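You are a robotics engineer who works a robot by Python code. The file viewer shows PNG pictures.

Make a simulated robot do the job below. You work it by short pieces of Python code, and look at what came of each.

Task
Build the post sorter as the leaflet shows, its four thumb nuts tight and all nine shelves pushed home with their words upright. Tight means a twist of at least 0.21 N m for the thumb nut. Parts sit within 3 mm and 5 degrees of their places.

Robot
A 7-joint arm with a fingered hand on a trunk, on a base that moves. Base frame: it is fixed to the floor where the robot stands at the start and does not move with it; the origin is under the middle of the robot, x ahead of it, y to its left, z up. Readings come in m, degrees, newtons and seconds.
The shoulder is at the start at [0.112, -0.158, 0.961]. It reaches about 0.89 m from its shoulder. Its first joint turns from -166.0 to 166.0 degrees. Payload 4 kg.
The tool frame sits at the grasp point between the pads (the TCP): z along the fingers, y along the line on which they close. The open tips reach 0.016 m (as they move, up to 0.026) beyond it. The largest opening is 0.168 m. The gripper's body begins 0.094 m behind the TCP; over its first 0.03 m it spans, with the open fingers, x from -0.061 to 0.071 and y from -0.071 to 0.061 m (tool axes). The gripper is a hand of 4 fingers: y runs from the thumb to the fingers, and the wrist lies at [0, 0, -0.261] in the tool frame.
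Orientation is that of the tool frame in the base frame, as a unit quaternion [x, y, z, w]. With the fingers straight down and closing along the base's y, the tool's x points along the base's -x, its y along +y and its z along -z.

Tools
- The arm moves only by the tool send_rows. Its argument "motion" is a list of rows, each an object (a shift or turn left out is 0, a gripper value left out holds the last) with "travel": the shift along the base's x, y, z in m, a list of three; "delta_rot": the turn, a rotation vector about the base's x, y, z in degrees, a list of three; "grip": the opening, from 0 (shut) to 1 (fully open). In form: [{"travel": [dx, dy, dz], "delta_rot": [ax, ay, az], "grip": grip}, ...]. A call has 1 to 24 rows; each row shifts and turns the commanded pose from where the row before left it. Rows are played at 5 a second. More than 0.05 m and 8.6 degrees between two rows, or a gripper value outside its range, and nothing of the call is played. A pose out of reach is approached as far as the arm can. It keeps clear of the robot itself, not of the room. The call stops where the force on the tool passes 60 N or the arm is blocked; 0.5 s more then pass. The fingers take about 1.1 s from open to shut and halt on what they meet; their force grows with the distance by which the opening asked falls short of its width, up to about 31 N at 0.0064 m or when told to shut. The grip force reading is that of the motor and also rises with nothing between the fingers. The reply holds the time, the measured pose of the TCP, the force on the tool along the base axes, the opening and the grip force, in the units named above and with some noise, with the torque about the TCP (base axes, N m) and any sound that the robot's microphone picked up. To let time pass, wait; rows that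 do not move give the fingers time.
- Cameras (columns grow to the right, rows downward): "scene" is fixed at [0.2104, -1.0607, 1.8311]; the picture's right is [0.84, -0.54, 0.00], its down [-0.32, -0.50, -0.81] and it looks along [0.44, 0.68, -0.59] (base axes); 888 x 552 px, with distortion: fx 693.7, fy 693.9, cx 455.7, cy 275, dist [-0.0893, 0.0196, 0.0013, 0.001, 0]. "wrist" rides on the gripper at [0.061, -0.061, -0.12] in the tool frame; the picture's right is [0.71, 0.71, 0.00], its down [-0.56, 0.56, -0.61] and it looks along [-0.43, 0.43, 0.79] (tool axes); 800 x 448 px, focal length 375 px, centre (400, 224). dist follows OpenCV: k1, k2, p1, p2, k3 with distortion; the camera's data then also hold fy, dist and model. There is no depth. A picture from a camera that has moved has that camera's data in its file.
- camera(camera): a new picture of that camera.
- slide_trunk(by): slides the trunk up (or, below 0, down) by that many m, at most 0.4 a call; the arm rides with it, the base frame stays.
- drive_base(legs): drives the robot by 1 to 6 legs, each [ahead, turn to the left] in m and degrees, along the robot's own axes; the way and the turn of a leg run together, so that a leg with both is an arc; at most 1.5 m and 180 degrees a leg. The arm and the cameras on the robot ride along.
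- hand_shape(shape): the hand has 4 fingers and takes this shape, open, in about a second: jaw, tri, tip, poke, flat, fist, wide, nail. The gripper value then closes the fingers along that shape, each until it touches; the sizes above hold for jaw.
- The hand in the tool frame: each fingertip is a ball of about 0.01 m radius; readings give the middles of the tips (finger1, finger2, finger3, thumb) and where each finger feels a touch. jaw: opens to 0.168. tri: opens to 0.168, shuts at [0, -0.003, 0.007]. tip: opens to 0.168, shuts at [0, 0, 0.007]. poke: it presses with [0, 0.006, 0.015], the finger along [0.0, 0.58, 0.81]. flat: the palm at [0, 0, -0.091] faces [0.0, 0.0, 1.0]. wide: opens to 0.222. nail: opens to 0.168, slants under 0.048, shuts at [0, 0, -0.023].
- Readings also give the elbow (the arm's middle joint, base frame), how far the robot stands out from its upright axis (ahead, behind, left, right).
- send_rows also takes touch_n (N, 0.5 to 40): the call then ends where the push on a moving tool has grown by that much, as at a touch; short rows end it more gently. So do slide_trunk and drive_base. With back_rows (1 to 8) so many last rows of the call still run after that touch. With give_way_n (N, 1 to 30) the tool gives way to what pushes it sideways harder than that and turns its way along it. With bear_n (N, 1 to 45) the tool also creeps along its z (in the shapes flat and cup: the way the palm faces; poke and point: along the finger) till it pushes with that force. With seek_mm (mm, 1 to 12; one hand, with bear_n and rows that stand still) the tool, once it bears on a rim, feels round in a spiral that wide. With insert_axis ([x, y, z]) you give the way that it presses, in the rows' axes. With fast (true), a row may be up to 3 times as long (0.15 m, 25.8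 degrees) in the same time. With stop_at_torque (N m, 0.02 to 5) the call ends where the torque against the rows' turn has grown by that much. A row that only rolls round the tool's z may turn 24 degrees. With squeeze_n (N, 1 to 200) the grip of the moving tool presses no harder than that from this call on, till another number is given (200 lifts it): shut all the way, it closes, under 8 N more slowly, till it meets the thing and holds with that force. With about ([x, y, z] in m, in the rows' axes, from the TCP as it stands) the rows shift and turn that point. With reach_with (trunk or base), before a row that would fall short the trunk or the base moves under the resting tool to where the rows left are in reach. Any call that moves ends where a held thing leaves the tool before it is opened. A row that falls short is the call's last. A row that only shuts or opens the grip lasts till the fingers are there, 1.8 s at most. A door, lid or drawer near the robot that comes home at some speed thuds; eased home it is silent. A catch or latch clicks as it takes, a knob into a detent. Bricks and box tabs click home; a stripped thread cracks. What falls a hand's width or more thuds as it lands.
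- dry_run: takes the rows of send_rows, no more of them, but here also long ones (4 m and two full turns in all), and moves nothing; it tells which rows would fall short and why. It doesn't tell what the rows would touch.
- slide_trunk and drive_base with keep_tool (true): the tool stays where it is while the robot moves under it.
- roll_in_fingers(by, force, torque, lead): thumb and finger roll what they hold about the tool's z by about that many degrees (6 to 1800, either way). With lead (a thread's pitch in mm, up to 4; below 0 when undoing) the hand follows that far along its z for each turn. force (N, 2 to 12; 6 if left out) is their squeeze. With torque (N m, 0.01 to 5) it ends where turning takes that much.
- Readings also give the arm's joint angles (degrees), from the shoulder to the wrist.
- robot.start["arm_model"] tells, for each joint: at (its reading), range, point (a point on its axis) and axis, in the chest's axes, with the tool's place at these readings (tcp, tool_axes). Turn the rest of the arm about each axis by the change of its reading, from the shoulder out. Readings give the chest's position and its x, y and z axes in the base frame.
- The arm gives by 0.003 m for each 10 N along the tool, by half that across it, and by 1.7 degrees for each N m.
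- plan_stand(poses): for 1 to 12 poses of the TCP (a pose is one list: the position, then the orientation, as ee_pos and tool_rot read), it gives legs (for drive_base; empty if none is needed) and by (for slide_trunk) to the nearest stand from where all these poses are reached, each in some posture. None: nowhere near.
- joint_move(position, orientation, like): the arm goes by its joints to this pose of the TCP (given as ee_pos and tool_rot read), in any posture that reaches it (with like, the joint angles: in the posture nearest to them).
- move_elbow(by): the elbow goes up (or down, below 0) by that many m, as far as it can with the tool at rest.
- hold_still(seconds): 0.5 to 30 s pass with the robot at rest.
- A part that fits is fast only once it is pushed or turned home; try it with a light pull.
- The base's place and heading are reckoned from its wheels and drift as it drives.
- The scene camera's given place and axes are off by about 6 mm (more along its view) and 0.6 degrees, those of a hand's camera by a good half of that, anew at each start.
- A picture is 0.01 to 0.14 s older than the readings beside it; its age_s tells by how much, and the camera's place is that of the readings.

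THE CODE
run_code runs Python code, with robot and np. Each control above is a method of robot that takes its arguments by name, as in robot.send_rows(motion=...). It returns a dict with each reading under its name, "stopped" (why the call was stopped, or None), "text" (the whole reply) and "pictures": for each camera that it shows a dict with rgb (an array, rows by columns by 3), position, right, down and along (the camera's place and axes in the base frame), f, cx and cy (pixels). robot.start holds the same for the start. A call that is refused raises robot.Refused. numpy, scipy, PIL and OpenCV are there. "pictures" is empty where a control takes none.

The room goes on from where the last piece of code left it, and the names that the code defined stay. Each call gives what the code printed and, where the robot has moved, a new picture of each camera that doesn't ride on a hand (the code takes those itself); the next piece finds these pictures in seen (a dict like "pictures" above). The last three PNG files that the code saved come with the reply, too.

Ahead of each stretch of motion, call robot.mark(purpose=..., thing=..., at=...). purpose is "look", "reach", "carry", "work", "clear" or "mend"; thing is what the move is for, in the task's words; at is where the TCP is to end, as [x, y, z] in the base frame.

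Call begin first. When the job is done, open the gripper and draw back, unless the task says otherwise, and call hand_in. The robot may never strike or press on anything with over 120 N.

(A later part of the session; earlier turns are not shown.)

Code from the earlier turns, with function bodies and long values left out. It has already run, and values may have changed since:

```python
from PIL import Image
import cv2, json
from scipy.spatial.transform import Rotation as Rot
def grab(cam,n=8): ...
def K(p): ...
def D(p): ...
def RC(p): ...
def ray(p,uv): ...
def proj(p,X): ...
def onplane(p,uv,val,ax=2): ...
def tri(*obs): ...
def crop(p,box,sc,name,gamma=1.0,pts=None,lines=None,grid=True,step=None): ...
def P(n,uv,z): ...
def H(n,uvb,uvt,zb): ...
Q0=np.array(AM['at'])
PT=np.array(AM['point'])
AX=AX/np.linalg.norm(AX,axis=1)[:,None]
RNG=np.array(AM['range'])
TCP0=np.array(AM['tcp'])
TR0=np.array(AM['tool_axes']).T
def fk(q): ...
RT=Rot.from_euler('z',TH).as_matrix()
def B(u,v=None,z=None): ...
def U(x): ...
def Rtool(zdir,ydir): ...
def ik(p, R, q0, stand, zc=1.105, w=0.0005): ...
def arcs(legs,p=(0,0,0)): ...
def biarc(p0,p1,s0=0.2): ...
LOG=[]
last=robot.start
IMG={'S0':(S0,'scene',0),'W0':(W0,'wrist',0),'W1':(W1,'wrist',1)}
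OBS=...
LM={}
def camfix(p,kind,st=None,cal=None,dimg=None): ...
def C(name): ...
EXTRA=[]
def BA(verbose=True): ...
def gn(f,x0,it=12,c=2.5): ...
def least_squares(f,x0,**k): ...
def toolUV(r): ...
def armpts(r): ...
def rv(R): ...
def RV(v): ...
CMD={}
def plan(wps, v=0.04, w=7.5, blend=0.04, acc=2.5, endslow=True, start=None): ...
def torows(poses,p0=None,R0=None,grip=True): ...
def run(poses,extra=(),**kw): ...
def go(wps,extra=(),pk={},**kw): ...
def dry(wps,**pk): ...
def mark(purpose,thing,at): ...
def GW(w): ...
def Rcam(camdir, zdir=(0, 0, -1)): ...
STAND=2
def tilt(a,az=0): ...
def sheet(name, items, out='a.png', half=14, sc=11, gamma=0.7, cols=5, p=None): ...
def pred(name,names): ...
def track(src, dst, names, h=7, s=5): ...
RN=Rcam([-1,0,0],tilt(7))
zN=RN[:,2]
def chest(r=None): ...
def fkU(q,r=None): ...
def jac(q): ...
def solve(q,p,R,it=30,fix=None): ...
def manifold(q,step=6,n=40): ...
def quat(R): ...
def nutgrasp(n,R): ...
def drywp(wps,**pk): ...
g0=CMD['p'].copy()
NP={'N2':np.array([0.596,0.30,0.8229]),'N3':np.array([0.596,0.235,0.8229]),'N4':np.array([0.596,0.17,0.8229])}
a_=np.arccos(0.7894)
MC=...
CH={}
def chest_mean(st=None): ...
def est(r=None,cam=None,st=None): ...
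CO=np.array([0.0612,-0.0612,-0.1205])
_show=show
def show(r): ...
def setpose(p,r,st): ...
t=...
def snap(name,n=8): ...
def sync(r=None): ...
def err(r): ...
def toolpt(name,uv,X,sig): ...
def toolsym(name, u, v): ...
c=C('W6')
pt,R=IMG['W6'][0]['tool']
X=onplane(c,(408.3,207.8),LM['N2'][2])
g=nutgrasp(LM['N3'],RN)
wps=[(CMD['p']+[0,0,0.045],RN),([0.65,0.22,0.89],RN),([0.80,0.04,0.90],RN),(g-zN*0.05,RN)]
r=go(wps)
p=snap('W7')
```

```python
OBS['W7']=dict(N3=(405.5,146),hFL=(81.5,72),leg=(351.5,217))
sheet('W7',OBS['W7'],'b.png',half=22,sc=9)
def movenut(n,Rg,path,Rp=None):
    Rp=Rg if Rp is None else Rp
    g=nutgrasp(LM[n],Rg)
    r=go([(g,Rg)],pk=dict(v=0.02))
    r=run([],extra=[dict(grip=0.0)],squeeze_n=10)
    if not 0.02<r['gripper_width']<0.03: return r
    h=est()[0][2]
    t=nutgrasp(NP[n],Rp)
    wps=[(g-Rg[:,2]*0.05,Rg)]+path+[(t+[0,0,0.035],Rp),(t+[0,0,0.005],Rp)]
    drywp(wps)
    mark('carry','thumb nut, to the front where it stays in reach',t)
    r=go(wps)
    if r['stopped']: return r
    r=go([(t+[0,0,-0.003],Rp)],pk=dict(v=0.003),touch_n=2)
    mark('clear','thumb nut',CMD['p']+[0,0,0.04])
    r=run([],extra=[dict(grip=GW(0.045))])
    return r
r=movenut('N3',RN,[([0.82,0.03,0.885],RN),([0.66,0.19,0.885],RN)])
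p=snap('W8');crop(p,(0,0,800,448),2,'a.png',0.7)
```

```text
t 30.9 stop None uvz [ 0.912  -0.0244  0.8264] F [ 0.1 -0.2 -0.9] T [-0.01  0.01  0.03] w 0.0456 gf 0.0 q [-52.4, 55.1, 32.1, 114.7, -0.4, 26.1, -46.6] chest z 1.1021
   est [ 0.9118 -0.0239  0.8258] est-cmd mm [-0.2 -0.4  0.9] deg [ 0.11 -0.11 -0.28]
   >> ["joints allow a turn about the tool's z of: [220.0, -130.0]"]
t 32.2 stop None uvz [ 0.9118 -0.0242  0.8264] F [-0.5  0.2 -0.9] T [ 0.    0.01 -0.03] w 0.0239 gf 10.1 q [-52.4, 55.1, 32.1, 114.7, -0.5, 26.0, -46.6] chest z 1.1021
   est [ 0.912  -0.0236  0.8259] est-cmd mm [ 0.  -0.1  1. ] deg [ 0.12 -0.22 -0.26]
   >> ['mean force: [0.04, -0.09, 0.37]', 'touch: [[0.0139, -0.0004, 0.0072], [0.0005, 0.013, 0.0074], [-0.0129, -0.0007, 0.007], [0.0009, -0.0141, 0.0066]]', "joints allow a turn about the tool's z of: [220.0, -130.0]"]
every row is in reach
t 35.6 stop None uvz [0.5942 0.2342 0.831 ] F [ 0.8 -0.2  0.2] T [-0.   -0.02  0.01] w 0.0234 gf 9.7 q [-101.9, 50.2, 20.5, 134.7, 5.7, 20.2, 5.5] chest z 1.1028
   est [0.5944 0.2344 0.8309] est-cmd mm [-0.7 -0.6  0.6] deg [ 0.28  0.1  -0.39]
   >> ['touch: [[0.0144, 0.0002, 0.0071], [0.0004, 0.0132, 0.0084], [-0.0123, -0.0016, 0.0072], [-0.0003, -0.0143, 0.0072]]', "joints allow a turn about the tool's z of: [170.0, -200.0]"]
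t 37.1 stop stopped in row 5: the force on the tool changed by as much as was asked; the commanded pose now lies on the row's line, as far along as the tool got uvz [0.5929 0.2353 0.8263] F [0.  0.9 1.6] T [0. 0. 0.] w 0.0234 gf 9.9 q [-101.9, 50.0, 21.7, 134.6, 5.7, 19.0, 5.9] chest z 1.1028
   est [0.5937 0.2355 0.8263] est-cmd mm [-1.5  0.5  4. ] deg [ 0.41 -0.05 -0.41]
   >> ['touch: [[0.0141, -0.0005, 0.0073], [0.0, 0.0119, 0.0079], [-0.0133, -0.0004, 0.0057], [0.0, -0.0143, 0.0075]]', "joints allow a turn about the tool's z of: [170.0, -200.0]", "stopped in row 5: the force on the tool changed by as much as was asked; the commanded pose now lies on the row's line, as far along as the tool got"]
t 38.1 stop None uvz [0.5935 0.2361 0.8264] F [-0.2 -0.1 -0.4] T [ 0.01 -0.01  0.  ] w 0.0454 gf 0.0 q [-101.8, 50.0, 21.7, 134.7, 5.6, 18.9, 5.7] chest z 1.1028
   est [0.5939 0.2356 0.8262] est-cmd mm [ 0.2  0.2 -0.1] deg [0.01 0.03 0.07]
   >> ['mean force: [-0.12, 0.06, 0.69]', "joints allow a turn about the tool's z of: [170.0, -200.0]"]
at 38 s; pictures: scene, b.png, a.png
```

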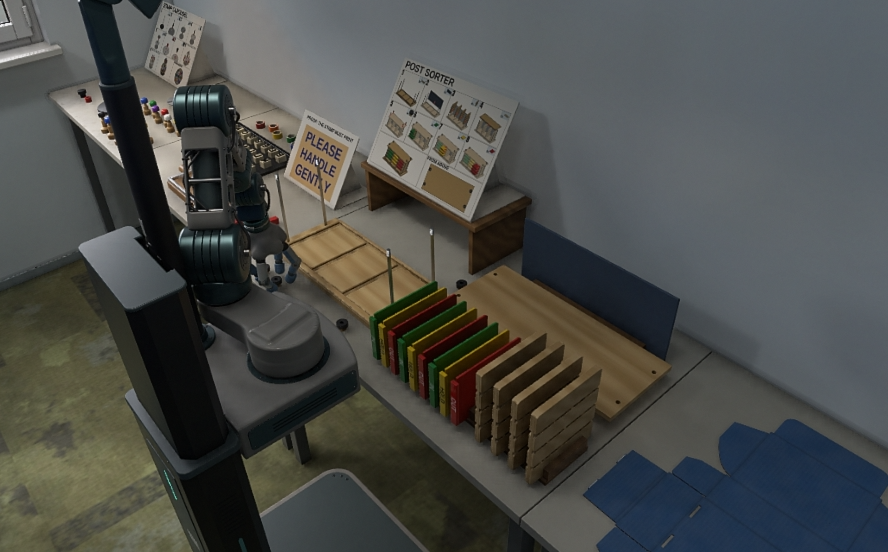

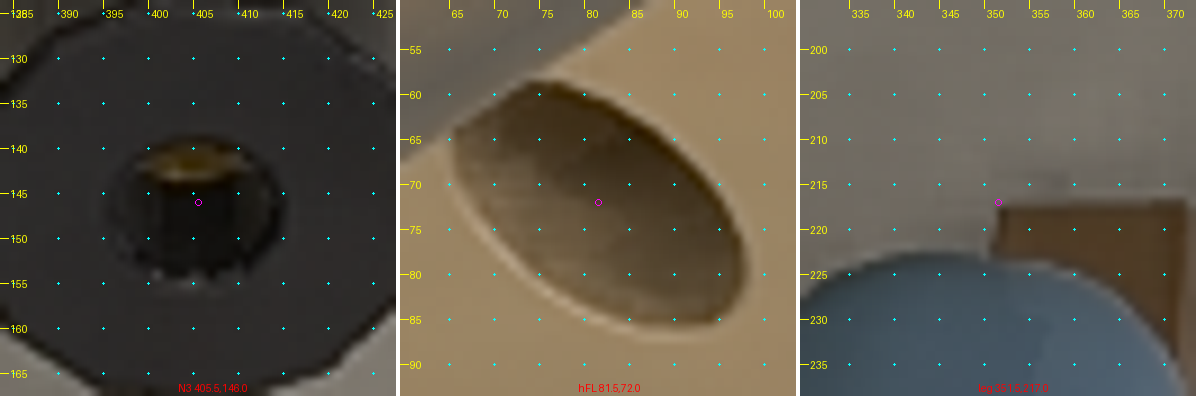

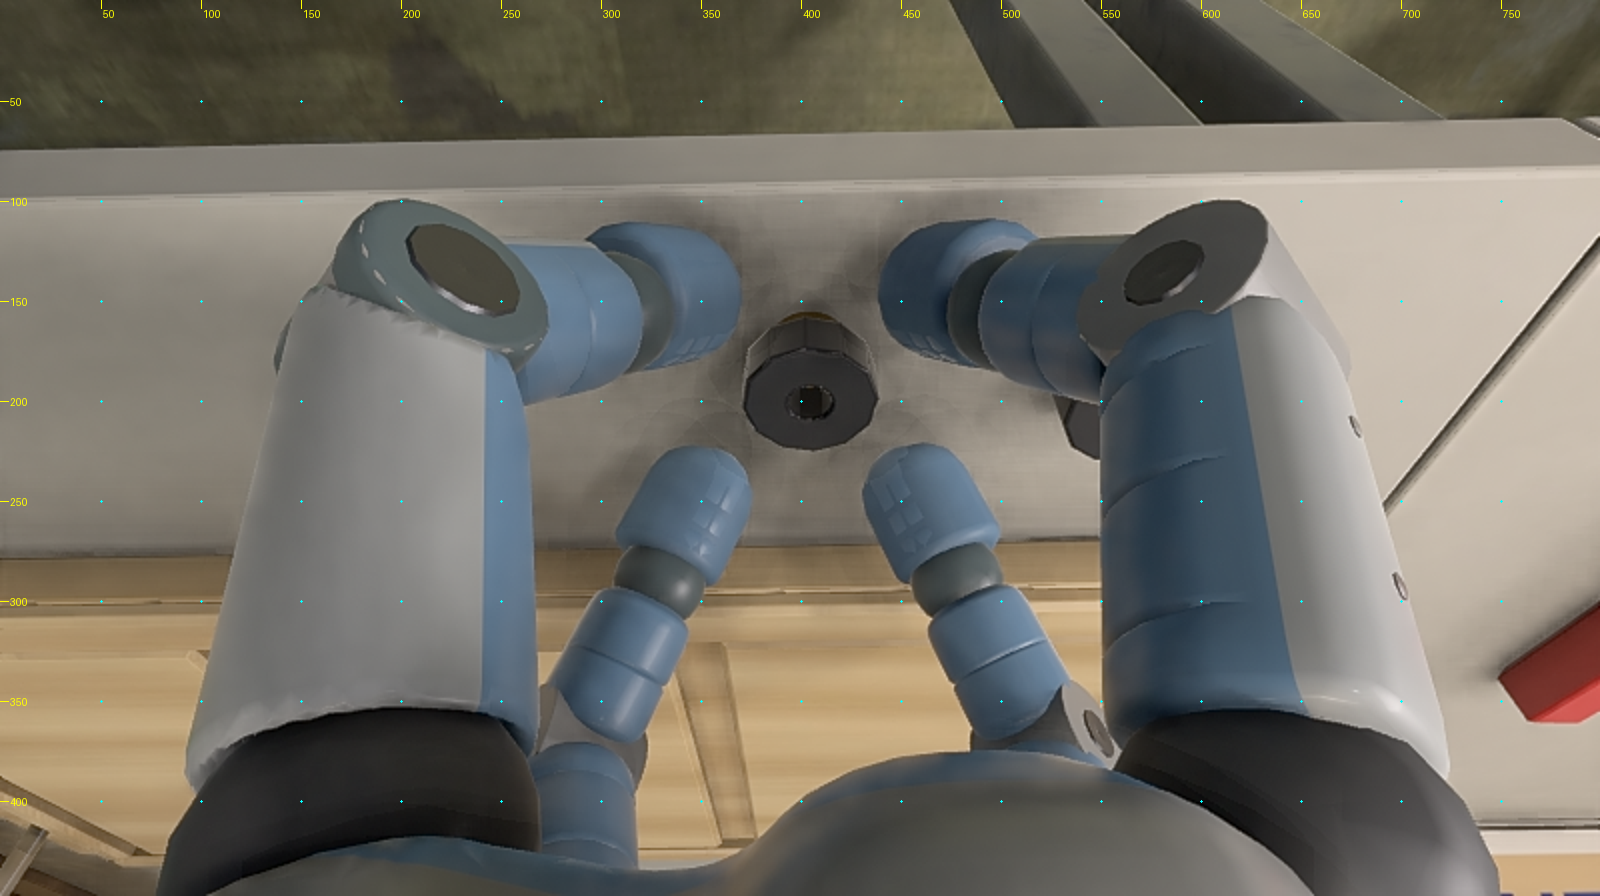

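```python
OBS['W7']=dict(N3=(405.3,146.7),hFL=(81.5,72.2),leg=(351.5,217.4))
BA(False);print(LM['N4'],LM['hFL'],LM['tBL'])
z4=np.array([np.sin(np.radians(6)),-np.sin(np.radians(10)),-1]);R4=Rcam([0,1,0],z4);z4=R4[:,2]
LM['N4g']=LM['N4']+[0,0.0008,0.001]
g=nutgrasp(LM['N4g'],R4)
wps=[(CMD['p']+[0,0,0.045],RN),([0.66,0.19,0.895],RN),([0.84,0.05,0.91],Rcam([-0.3,1,0],z4),GW(0.04)),(g-z4*0.085+[0,0.015,0],R4),(g-z4*0.055,R4,GW(0.035))]
drywp(wps)
mark('reach','thumb nut behind the base',g)
r=go(wps)
p=snap('W9');crop(p,(0,0,800,448),2,'a.png',0.7,pts=proj(C('W9'),[LM['N4'],LM['hFL'],LM['hBL'],LM['tBL']]))
```

```text
S0 rms 0.22 {}
W0 rms 0.16 {}
W1 rms 0.12 {}
W3 rms 0.21 {}
W2 rms 0.15 {}
W4 rms 0.13 {}
W5 rms 0.12 {}
W7 rms 0.14 {}
scene [-0.0057 -0.0039 -0.0056 -0.0061 -0.0126  0.0014] 
wrist [-0.0012  0.0005  0.0002 -0.0039 -0.0003  0.0025] sd [0.0005 0.0023 0.0028 0.0014 0.0019 0.0023] 
stand {0: array([-0.0117,  0.0048,  0.003 ]), 1: array([ 0.0015, -0.0004, -0.0024])}
[ 0.9233 -0.0828  0.8218] [ 0.862  -0.1407  0.8491] [ 1.0251 -0.124   0.8491]
every row is in reach
t 42.6 stop None uvz [ 0.9196 -0.0722  0.8801] F [0.4 0.  0.3] T [-0.02  0.02  0.01] w 0.0329 gf 0.1 q [-60.7, 63.3, 30.4, 104.7, 12.3, 38.1, 35.4] chest z 1.1036
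   est [ 0.9186 -0.0725  0.8791] est-cmd mm [ 1.7 -1.   0.1] deg [-0.09  0.08 -0.07]
   >> ["joints allow a turn about the tool's z of: [140.0, -210.0]"]
at 43 s; pictures: scene, a.png
```

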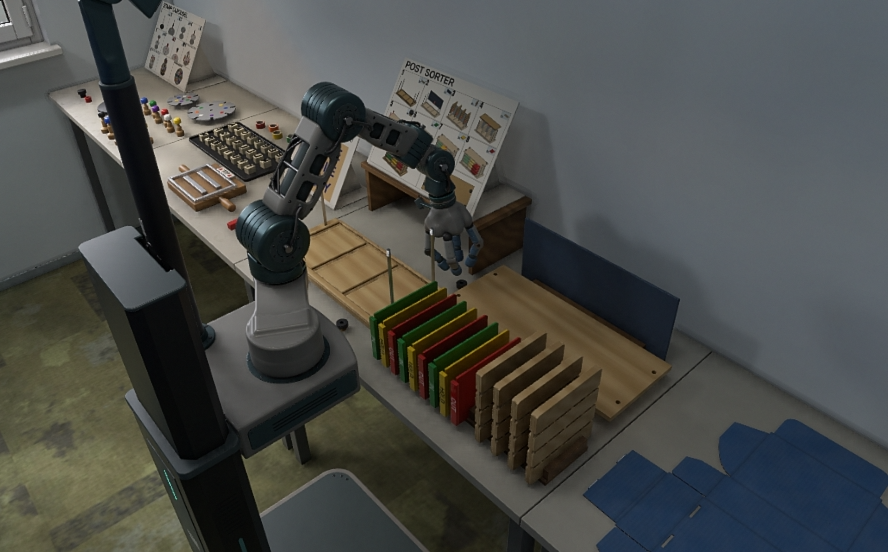

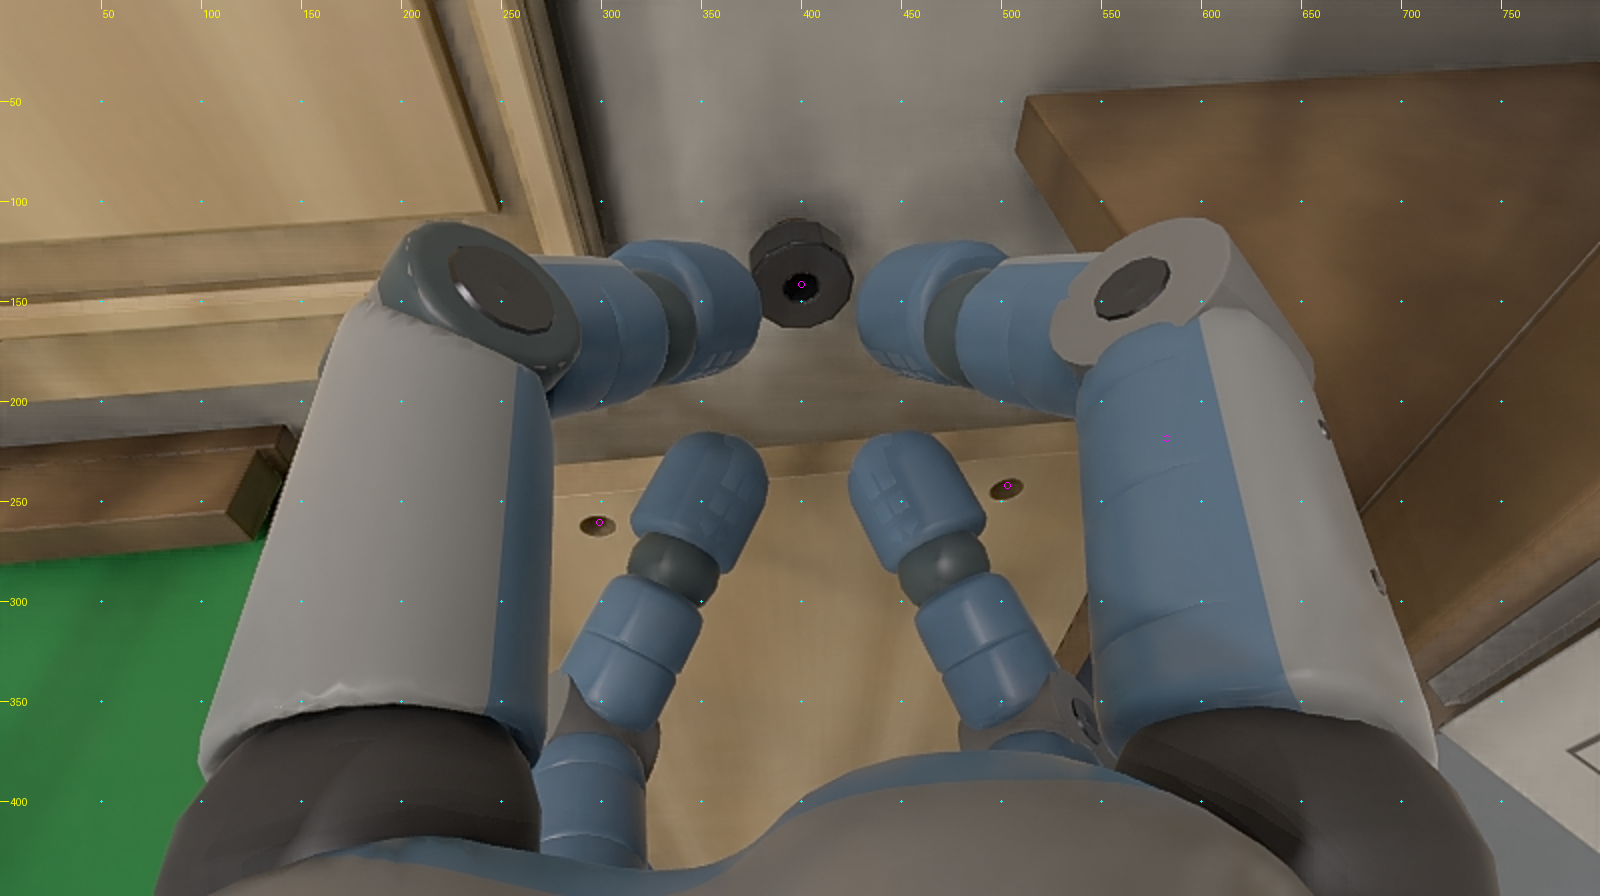

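```python
OBS['W9']=dict(N4=(399.8,143),hFL=(298.3,262.3),hBL=(502.6,243.8),leg=(507,74.5))
sheet('W9',OBS['W9'],'b.png',half=16,sc=11)
BA(False)
LM['N4g']=LM['N4']+[-0.001,0.0012,0.001];NP['N4g']=NP['N4']+[0,0,0.001]
Rp=Rcam([0,1,0],z4)
r=movenut('N4g',R4,[([0.90,-0.04,0.895],R4),([0.82,0.03,0.895],R4),([0.66,0.14,0.89],R4)],Rp)
p=snap('W10');crop(p,(0,0,800,448),2,'a.png',0.7)
```

```text
S0 rms 0.22 {}
W0 rms 0.17 {}
W1 rms 0.12 {}
W3 rms 0.23 {}
W2 rms 0.15 {}
W4 rms 0.13 {}
W5 rms 0.11 {}
W7 rms 0.16 {}
W9 rms 0.14 {}
scene [-0.0056 -0.0044 -0.0053 -0.0065 -0.0128  0.0017] 
wrist [-0.0012  0.0004  0.0001 -0.0034  0.0001  0.0029] sd [0.0004 0.002  0.0022 0.0013 0.0016 0.0018] 
stand {0: array([-0.0115,  0.0052,  0.0027]), 1: array([ 0.0016, -0.0001, -0.0025])}
t 44.1 stop None uvz [ 0.9221 -0.0799  0.826 ] F [-1.4 -0.1  0.3] T [ 0.02 -0.   -0.04] w 0.033 gf 0.1 q [-59.1, 62.7, 38.1, 104.9, 11.1, 30.1, 36.4] chest z 1.1036
   est [ 0.9221 -0.0802  0.8255] est-cmd mm [0.7 0.4 0.5] deg [-0.12  0.03 -0.06]
   >> ["joints allow a turn about the tool's z of: [140.0, -220.0]"]
t 45.5 stop None uvz [ 0.9221 -0.0799  0.8256] F [ 0.3 -0.2 -0.1] T [-0.01 -0.02 -0.01] w 0.0238 gf 7.3 q [-59.1, 62.8, 38.2, 104.9, 11.1, 30.1, 36.4] chest z 1.1036
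   est [ 0.9218 -0.0806  0.8249] est-cmd mm [ 0.4 -0.  -0.1] deg [-0.11  0.08 -0.11]
   >> ['mean force: [-0.36, -0.22, 0.48]', 'touch: [[0.0131, 0.0001, 0.0078], [-0.0002, 0.0148, 0.0089], [-0.0135, -0.001, 0.0063], [0.0011, -0.0128, 0.0064]]', "joints allow a turn about the tool's z of: [140.0, -220.0]"]
every row is in reach
t 49.0 stop None uvz [0.5934 0.1685 0.8282] F [ 1.2  0.7 -0.3] T [0.03 0.   0.02] w 0.0234 gf 10.0 q [-107.6, 59.4, 22.4, 134.0, 12.3, 26.7, 89.1] chest z 1.1022
   est [0.5938 0.1687 0.8288] est-cmd mm [-1.4 -2.5 -2.5] deg [-0.19  0.04 -0.05]
   >> ['touch: [[0.0132, 0.0003, 0.0071], [0.0, 0.0142, 0.009], [-0.014, -0.0004, 0.0054], [0.0012, -0.013, 0.0084]]', "joints allow a turn about the tool's z of: [80.0, -270.0]"]
t 50.4 stop stopped in row 4: the force on the tool changed by as much as was asked; the commanded pose now lies on the row's line, as far along as the tool got uvz [0.5959 0.1709 0.8259] F [ 0.6 -0.7  1.1] T [-0.01 -0.03  0.  ] w 0.0236 gf 9.3 q [-107.3, 59.1, 23.3, 133.5, 12.3, 26.3, 89.2] chest z 1.1022
   est [0.5961 0.1706 0.8254] est-cmd mm [ 0.8 -0.6  2.2] deg [-0.2   0.03 -0.06]
   >> ['touch: [[0.0137, 0.001, 0.0072], [0.0004, 0.0148, 0.009], [-0.0137, -0.0008, 0.0061], [0.0009, -0.0131, 0.0079]]', "joints allow a turn about the tool's z of: [80.0, -280.0]", "stopped in row 4: the force on the tool changed by as much as was asked; the commanded pose now lies on the row's line, as far along as the tool got"]
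t 51.5 stop None uvz [0.5958 0.1711 0.8258] F [-0.1 -0.3  0.7] T [0.03 0.01 0.  ] w 0.0452 gf 0.1 q [-107.2, 59.1, 23.3, 133.5, 12.2, 26.3, 89.2] chest z 1.1022
   est [0.5962 0.1708 0.8253] est-cmd mm [ 0.1  0.1 -0.1] deg [ 0.03  0.03 -0.03]
   >> ['mean force: [-0.09, -0.09, 0.32]', "joints allow a turn about the tool's z of: [80.0, -280.0]"]
at 52 s; pictures: scene, b.png, a.png
```

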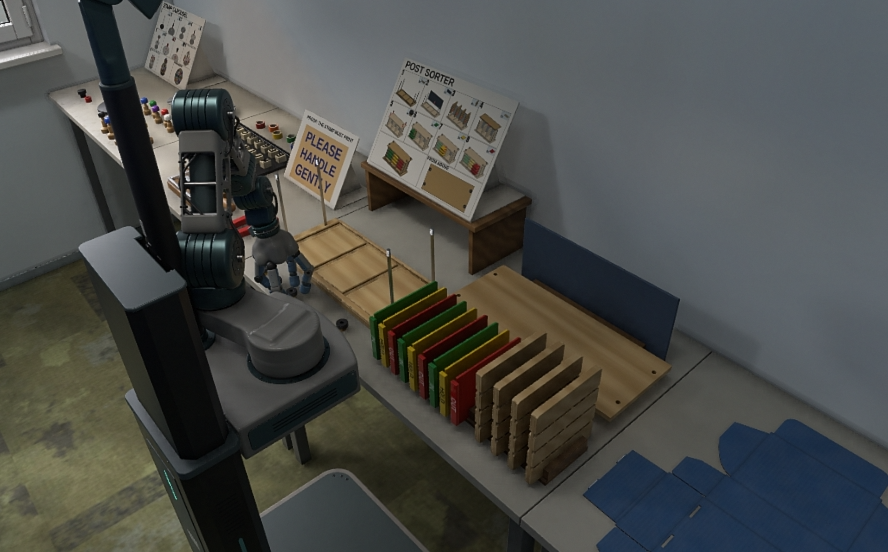

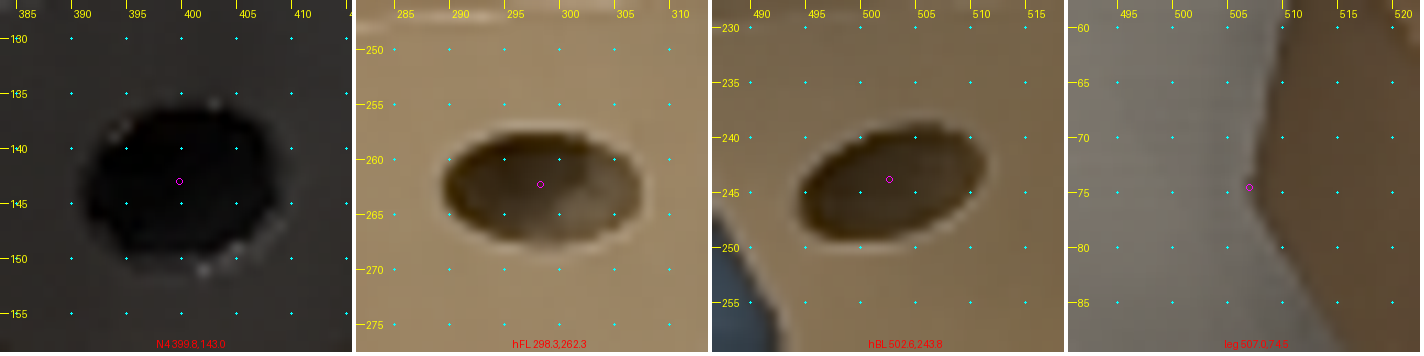

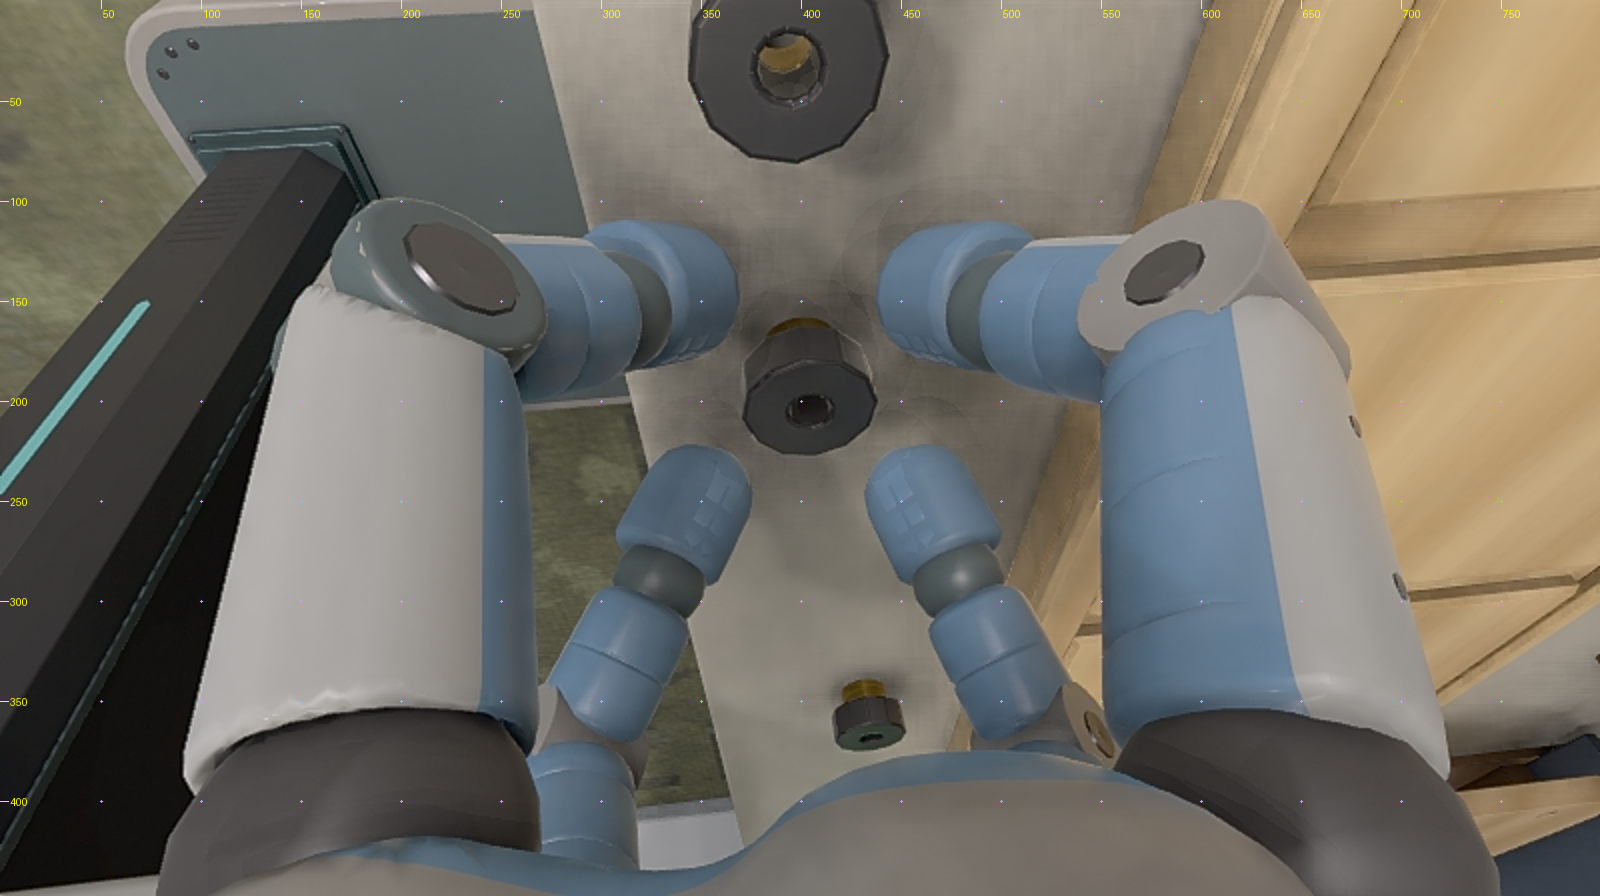

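```python
def FKall(q):
    R=np.eye(3);t=np.zeros(3);pts=np.zeros((7,3));ax=np.zeros((7,3))
    for i in range(7):
        pts[i]=R@PT[i]+t;ax[i]=R@AX[i]
        Ri=cv2.Rodrigues(AX[i]*np.radians(q[i]-Q0[i]))[0]
        t=t+R@(PT[i]-Ri@PT[i]);R=R@Ri
    p=R@TCP0+t
    return p,R@TR0,np.r_[np.cross(ax,p-pts).T,ax.T],pts
def sim(q,poses,stand=None,sub=6,lam=0.02,kn=0.0,qn=None,wr=0.3,Wt=np.ones(7),trace=False):
    c,Rc=stand or (chest_mean()[0]-[0,0,last['trunk travel left (down, up)'][1]],chest_mean()[1])
    q=np.array(q,float);out=[];pp,Rp,_,_=FKall(q)
    for p,R,*_ in poses:
        p=Rc.T@(p-c);R=Rc.T@R;dr=cv2.Rodrigues(R@Rp.T)[0].ravel()
        for k in range(1,sub+1):
            pt=pp+(p-pp)*k/sub;Rt=cv2.Rodrigues(dr*k/sub)[0]@Rp
            for it in range(2):
                a,b,J,_=FKall(q);e=np.r_[pt-a,wr*cv2.Rodrigues(Rt@b.T)[0].ravel()];J[3:]*=wr;J=J*Wt
                Ji=J.T@np.linalg.inv(J@J.T+lam**2*np.eye(6));dq=Ji@e
                if kn:
                    n=np.linalg.svd(J)[2][-1];dq+=n*(n@(kn*np.radians(qn-q)))
                q=np.clip(q+np.degrees(dq*Wt),RNG[:,0],RNG[:,1])
        pp,Rp=p,R;out.append(q.copy())
    a,b,_,_=FKall(q)
    return np.array(out) if trace else (q.round(0),round(np.linalg.norm(a-p),4))
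T=[]
def L_(t): return [r for r in LOG if r['clock']==t][0]
def st(t): p,R=est(L_(t));return dict(p=p,R=R)
T.append((6.3,10.6,plan([([0.81,0.14,1.17],Rcam([-1,0,0],tilt(12)))],start=st(6.3))))
T.append((20.0,23.2,plan([([0.85,0.20,0.885],RN),([0.65,0.25,0.885],RN),([0.595,0.3,0.83],RN)],start=st(20.0))))
T.append((26.0,29.5,plan([([0.595,0.3,0.87],RN),([0.65,0.22,0.89],RN),([0.80,0.04,0.90],RN),([0.906,-0.025,0.875],RN)],start=st(26.0))))
T.append((38.1,42.6,plan([([0.594,0.235,0.87],RN),([0.66,0.19,0.895],RN),([0.84,0.05,0.91],Rcam([-0.3,1,0],z4)),([0.918,-0.0725,0.879],R4)],start=st(38.1))))
for a,b,ps in T:
    print('true',L_(b)['joint angles'])
    q=L_(a)['joint angles']
    print('  pinv',sim(q,ps,lam=0.005))
    print('  null0',sim(q,ps,lam=0.005,kn=0.01,qn=RNG.mean(1)))
    print('  nullQ0',sim(q,ps,lam=0.005,kn=0.01,qn=Q0))
```

```text
true [-86.3, 78.3, 17.0, 60.4, -65.7, 92.0, 29.3]
  pinv (array([-57.,  12.,   6.,  76.,  84.,  81., -86.]), np.float64(0.0029))
  null0 (array([-57.,  11.,   6.,  76.,  84.,  81., -85.]), np.float64(0.0034))
  nullQ0 (array([-56.,  11.,   6.,  76.,  84.,  81., -86.]), np.float64(0.0046))
true [-101.9, 42.9, 28.5, 120.4, 6.8, 27.7, 11.1]
  pinv (array([-101.,   42.,   28.,  121.,    7.,   27.,   11.]), np.float64(0.0))
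  null0 (array([-69.,  -7.,  24., 129.,   7.,  25.,  28.]), np.float64(0.0))
  nullQ0 (array([-33., -58.,  31., 116.,   8.,  33.,  42.]), np.float64(0.0))
true [-53.4, 56.7, 23.8, 115.5, -0.6, 33.6, -47.1]
  pinv (array([-55.,  58.,  24., 114.,  -0.,  34., -48.]), np.float64(0.0))
  null0 (array([-15.,   1.,  15., 129.,   2.,  29., -31.]), np.float64(0.0))
  nullQ0 (array([ 14., -43.,  20., 121.,   4.,  32., -18.]), np.float64(0.0))
true [-60.7, 63.3, 30.4, 104.7, 12.3, 38.1, 35.4]
  pinv (array([-62.,  64.,  31., 104.,  12.,  38.,  35.]), np.float64(0.0))
  null0 (array([-28.,  19.,  19., 123.,  13.,  33.,  48.]), np.float64(0.0))
  nullQ0 (array([  9., -36.,  21., 120.,  14.,  37.,  65.]), np.float64(0.0))
at 52 s; pictures: none, as the robot has not moved
```

```python
def chk(wps,q=None,start=None,**pk):
    ps=plan(wps,start=start,**pk);tr=sim(last['joint angles'] if q is None else q,ps,lam=0.005,trace=True,sub=4)
    e=np.linalg.norm(fkU2(tr[-1])[0]-ps[-1][0])
    print('rows',len(ps),'end',tr[-1].round(0),'err',round(e,4),'\n  min',tr.min(0).round(0),'max',tr.max(0).round(0));return tr[-1]
def fkU2(q):
    c,Rc=chest_mean();c=c-[0,0,last['trunk travel left (down, up)'][1]];p,R,_,pts=FKall(q);return Rc@p+c,Rc@R,pts@Rc.T+c
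RB=Rcam([-1,0,0]);RU=Rcam([0,1,0])
bk=(LM['bkL']+LM['bkR'])/2;print(LM['bkL'],LM['bkR'])
w1=[(CMD['p']+[0,0.005,0.05],None,GW(0.045)),([0.66,0.16,0.97],Rcam([-1,0.6,0]),GW(0.07)),([0.745,0.13,1.04],RB,GW(0.10))]
q=chk(w1)
w2=[([0.85,-0.05,1.07],RB),([1.02,-0.33,1.05],RB),([1.05,-0.367,1.02],RB),([1.05,-0.367,0.975],RB)]
q=chk(w2,q,start=dict(p=w1[-1][0],R=RB))
w3=[([1.05,-0.367,1.035],RB),([0.92,-0.33,1.04],RB),([0.9,0.12,1.04],RB),([0.857,0.13,1.0],RB)]
q=chk(w3,q,start=dict(p=w2[-1][0],R=RB))
```

```text
[ 1.053  -0.1602  0.9866] [ 1.0565 -0.5756  0.9866]
rows 16 end [-75.  54.  -3. 113.  -0.  70. -23.] err 0.0 
  min [-108.   54.   -4.  113.   -0.   29.  -23.] max [-75.  60.  21. 134.  13.  70.  89.]
rows 19 end [ -3.  31.  52.  45.  -0.  83. -72.] err 0.0 
  min [-74.  28.  -4.  40.  -1.  70. -72.] max [ -1.  59.  52. 113.  -0.  90. -25.]
rows 20 end [-66.  49.  17.  96.  -0.  67. -27.] err 0.0 
  min [-66.  27.  13.  39.  -1.  67. -79.] max [ -0.  60.  52.  96.  -0.  90. -27.]
at 52 s; pictures: none, as the robot has not moved
```

```python
mark('reach','back',[1.054,-0.368,0.975])
drywp(w1)
r=go(w1)
p=snap('W11');crop(p,(0,0,800,448),2,'a.png',0.7,pts=proj(C('W11'),[LM['g3b'],LM['g3f'],LM['rBR'],LM['rBL']]))
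crop(IMG['W7'][0],(190,0,400,90),7,'b.png',0.7)
crop(IMG['W5'][0],(590,0,800,90),7,'c.png',0.7)
```

```text
every row is in reach
t 55.1 stop None uvz [0.746  0.1294 1.0406] F [-0.4 -0.2 -0.2] T [-0.01 -0.04  0.04] w 0.0993 gf 0.1 q [-73.8, 52.7, -3.4, 113.5, -0.7, 70.1, -22.9] chest z 1.1024
   est [0.7461 0.1291 1.0403] est-cmd mm [ 1.1 -0.9  0.3] deg [0.15 0.29 0.31]
   >> ["joints allow a turn about the tool's z of: [200.0, -160.0]"]
at 55 s; pictures: scene, a.png, b.png, c.png
```

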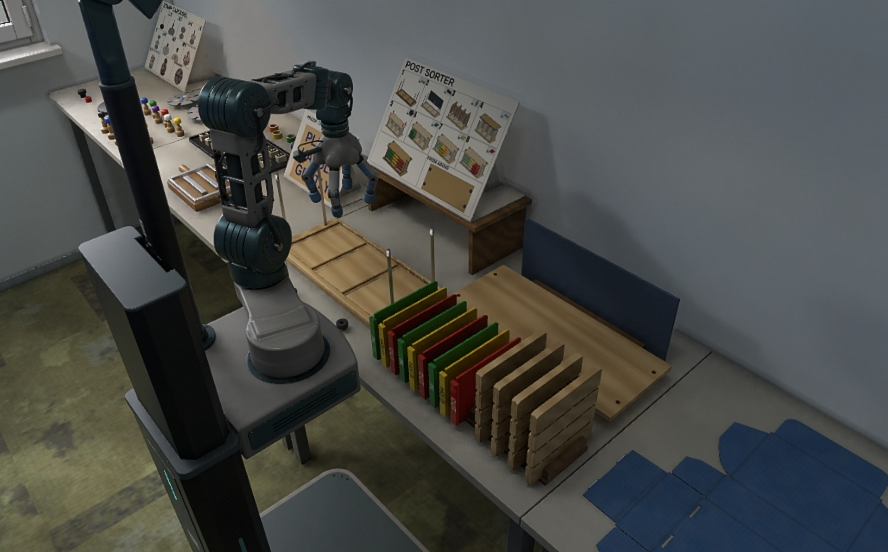

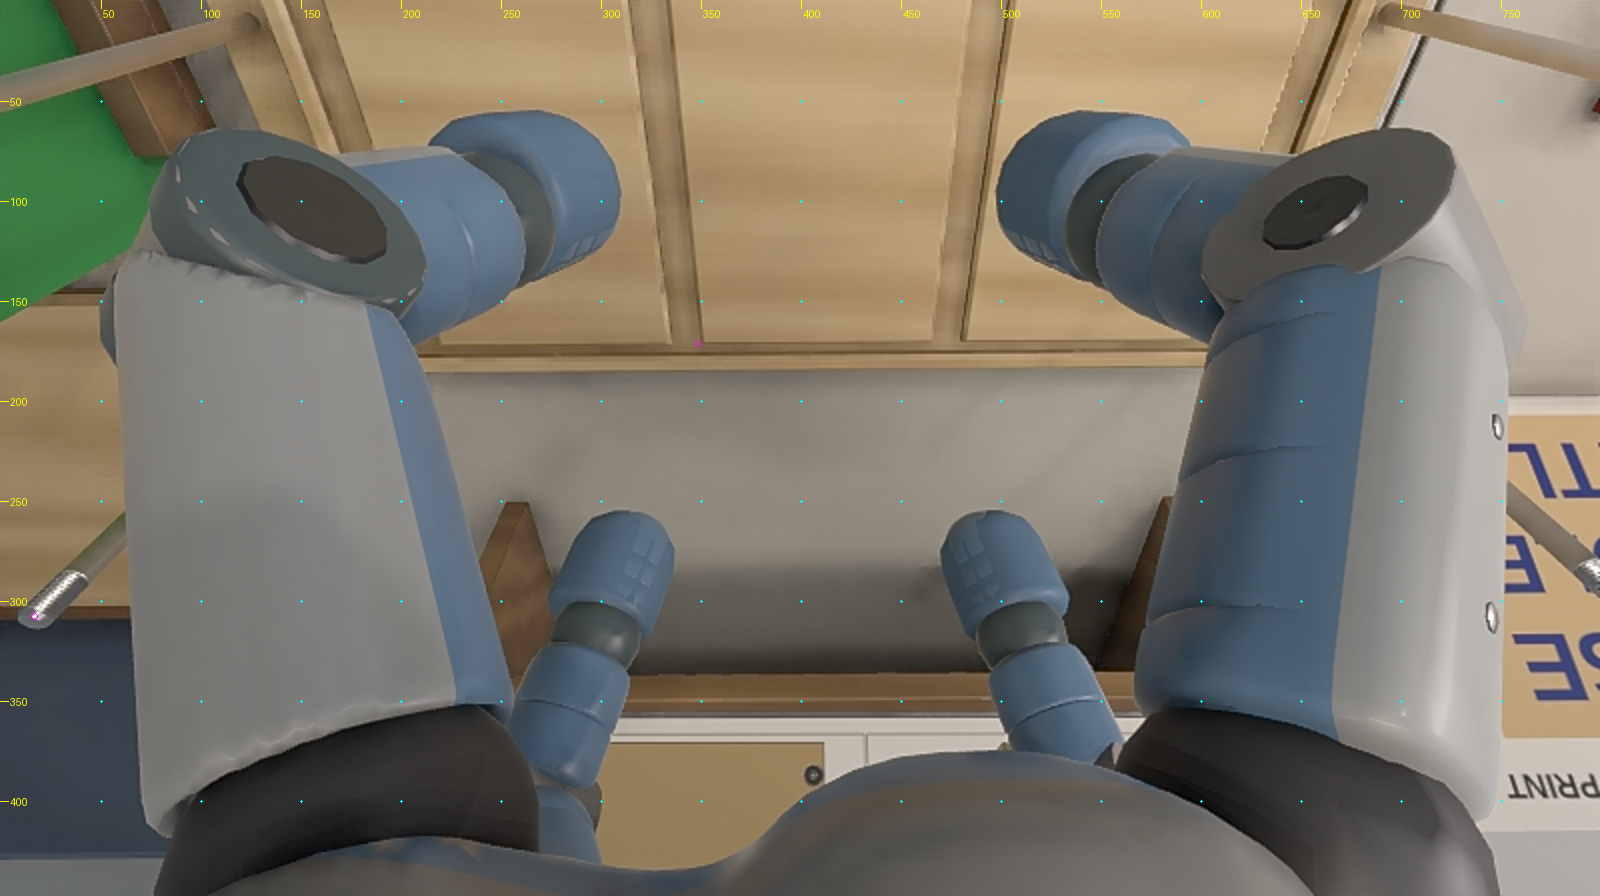

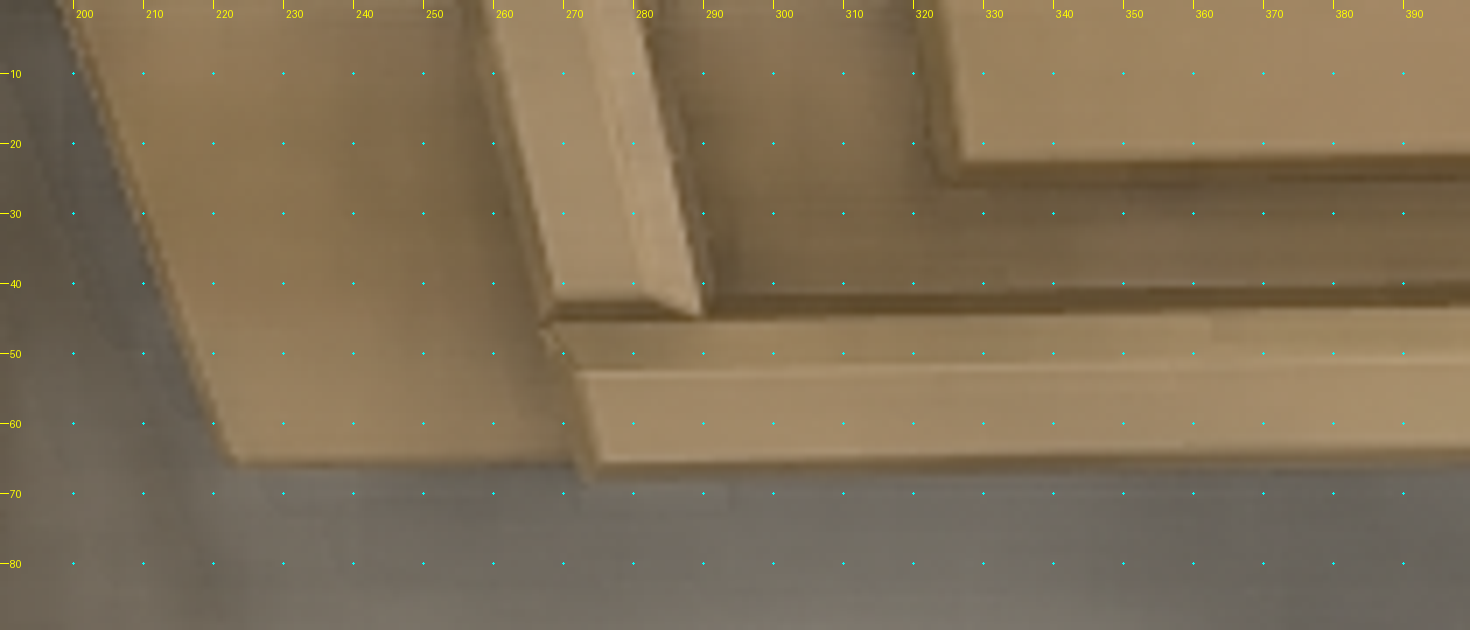

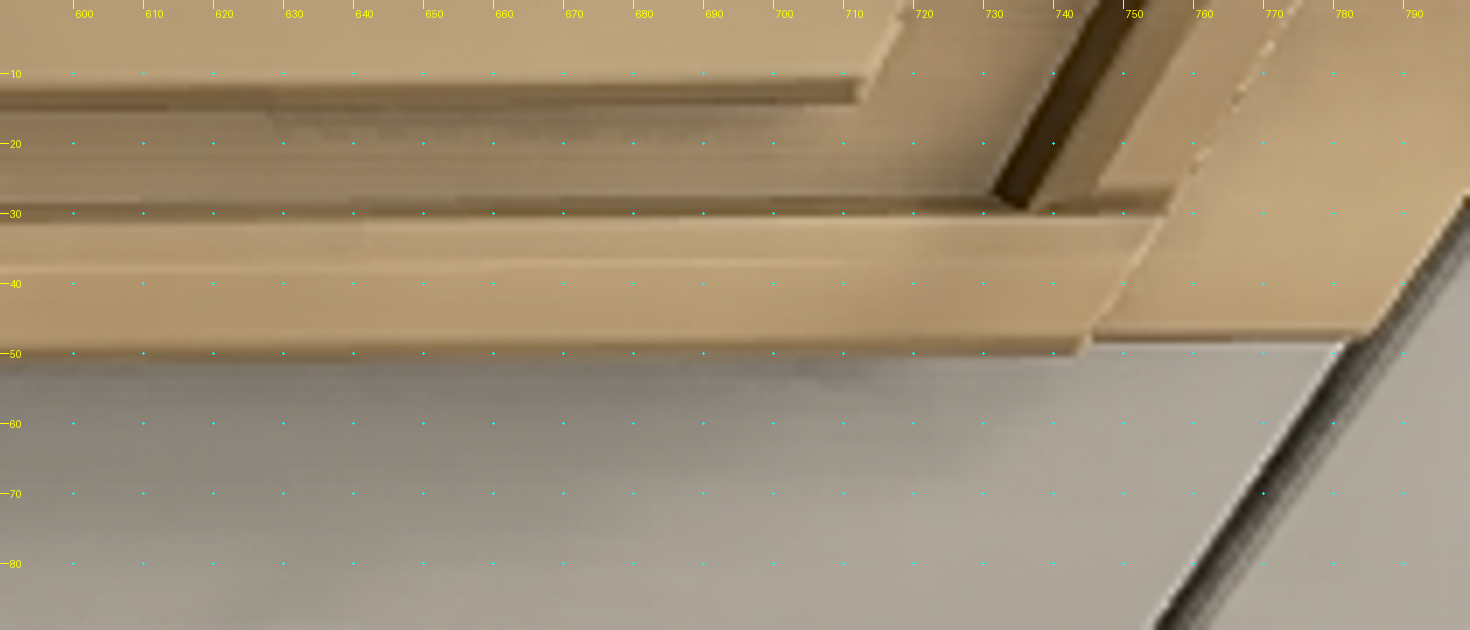

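```python
sheet('W5',dict(iC_L=(126,18),iB_R=(161,17),iB_L=(417,14),iA_R=(451,13.5),iA_L=(712.5,10.5)),'a1.png')
sheet('W7',dict(iC_R=(327,22.3),iC_L=(623,20),iB_R=(665,19)),'a2.png')
sheet('W11',dict(iC_R=(220,171),iC_L=(335,171),iB_R=(351,171),iB_L=(465,170),iA_R=(483,169),rBR=(17,309),leg=(252,250.5),fR=(125,13),fL=(690,7),ln3=(406,387)),'a3.png')
sheet('W9',dict(iC_R=(248,105)),'a4.png')
def stack(fs,out):
    ims=[Image.open(f).copy() for f in fs];im=Image.new('RGB',(max(i.width for i in ims),sum(i.height for i in ims)),(255,255,255));y=0
    for i in ims: im.paste(i,(0,y));y+=i.height
    import os
    for f in fs: os.remove(f)
    im.save(out)
stack(['a1.png','a2.png','a3.png','a4.png'],'a.png')
```

```text
at 55 s; pictures: a.png
```

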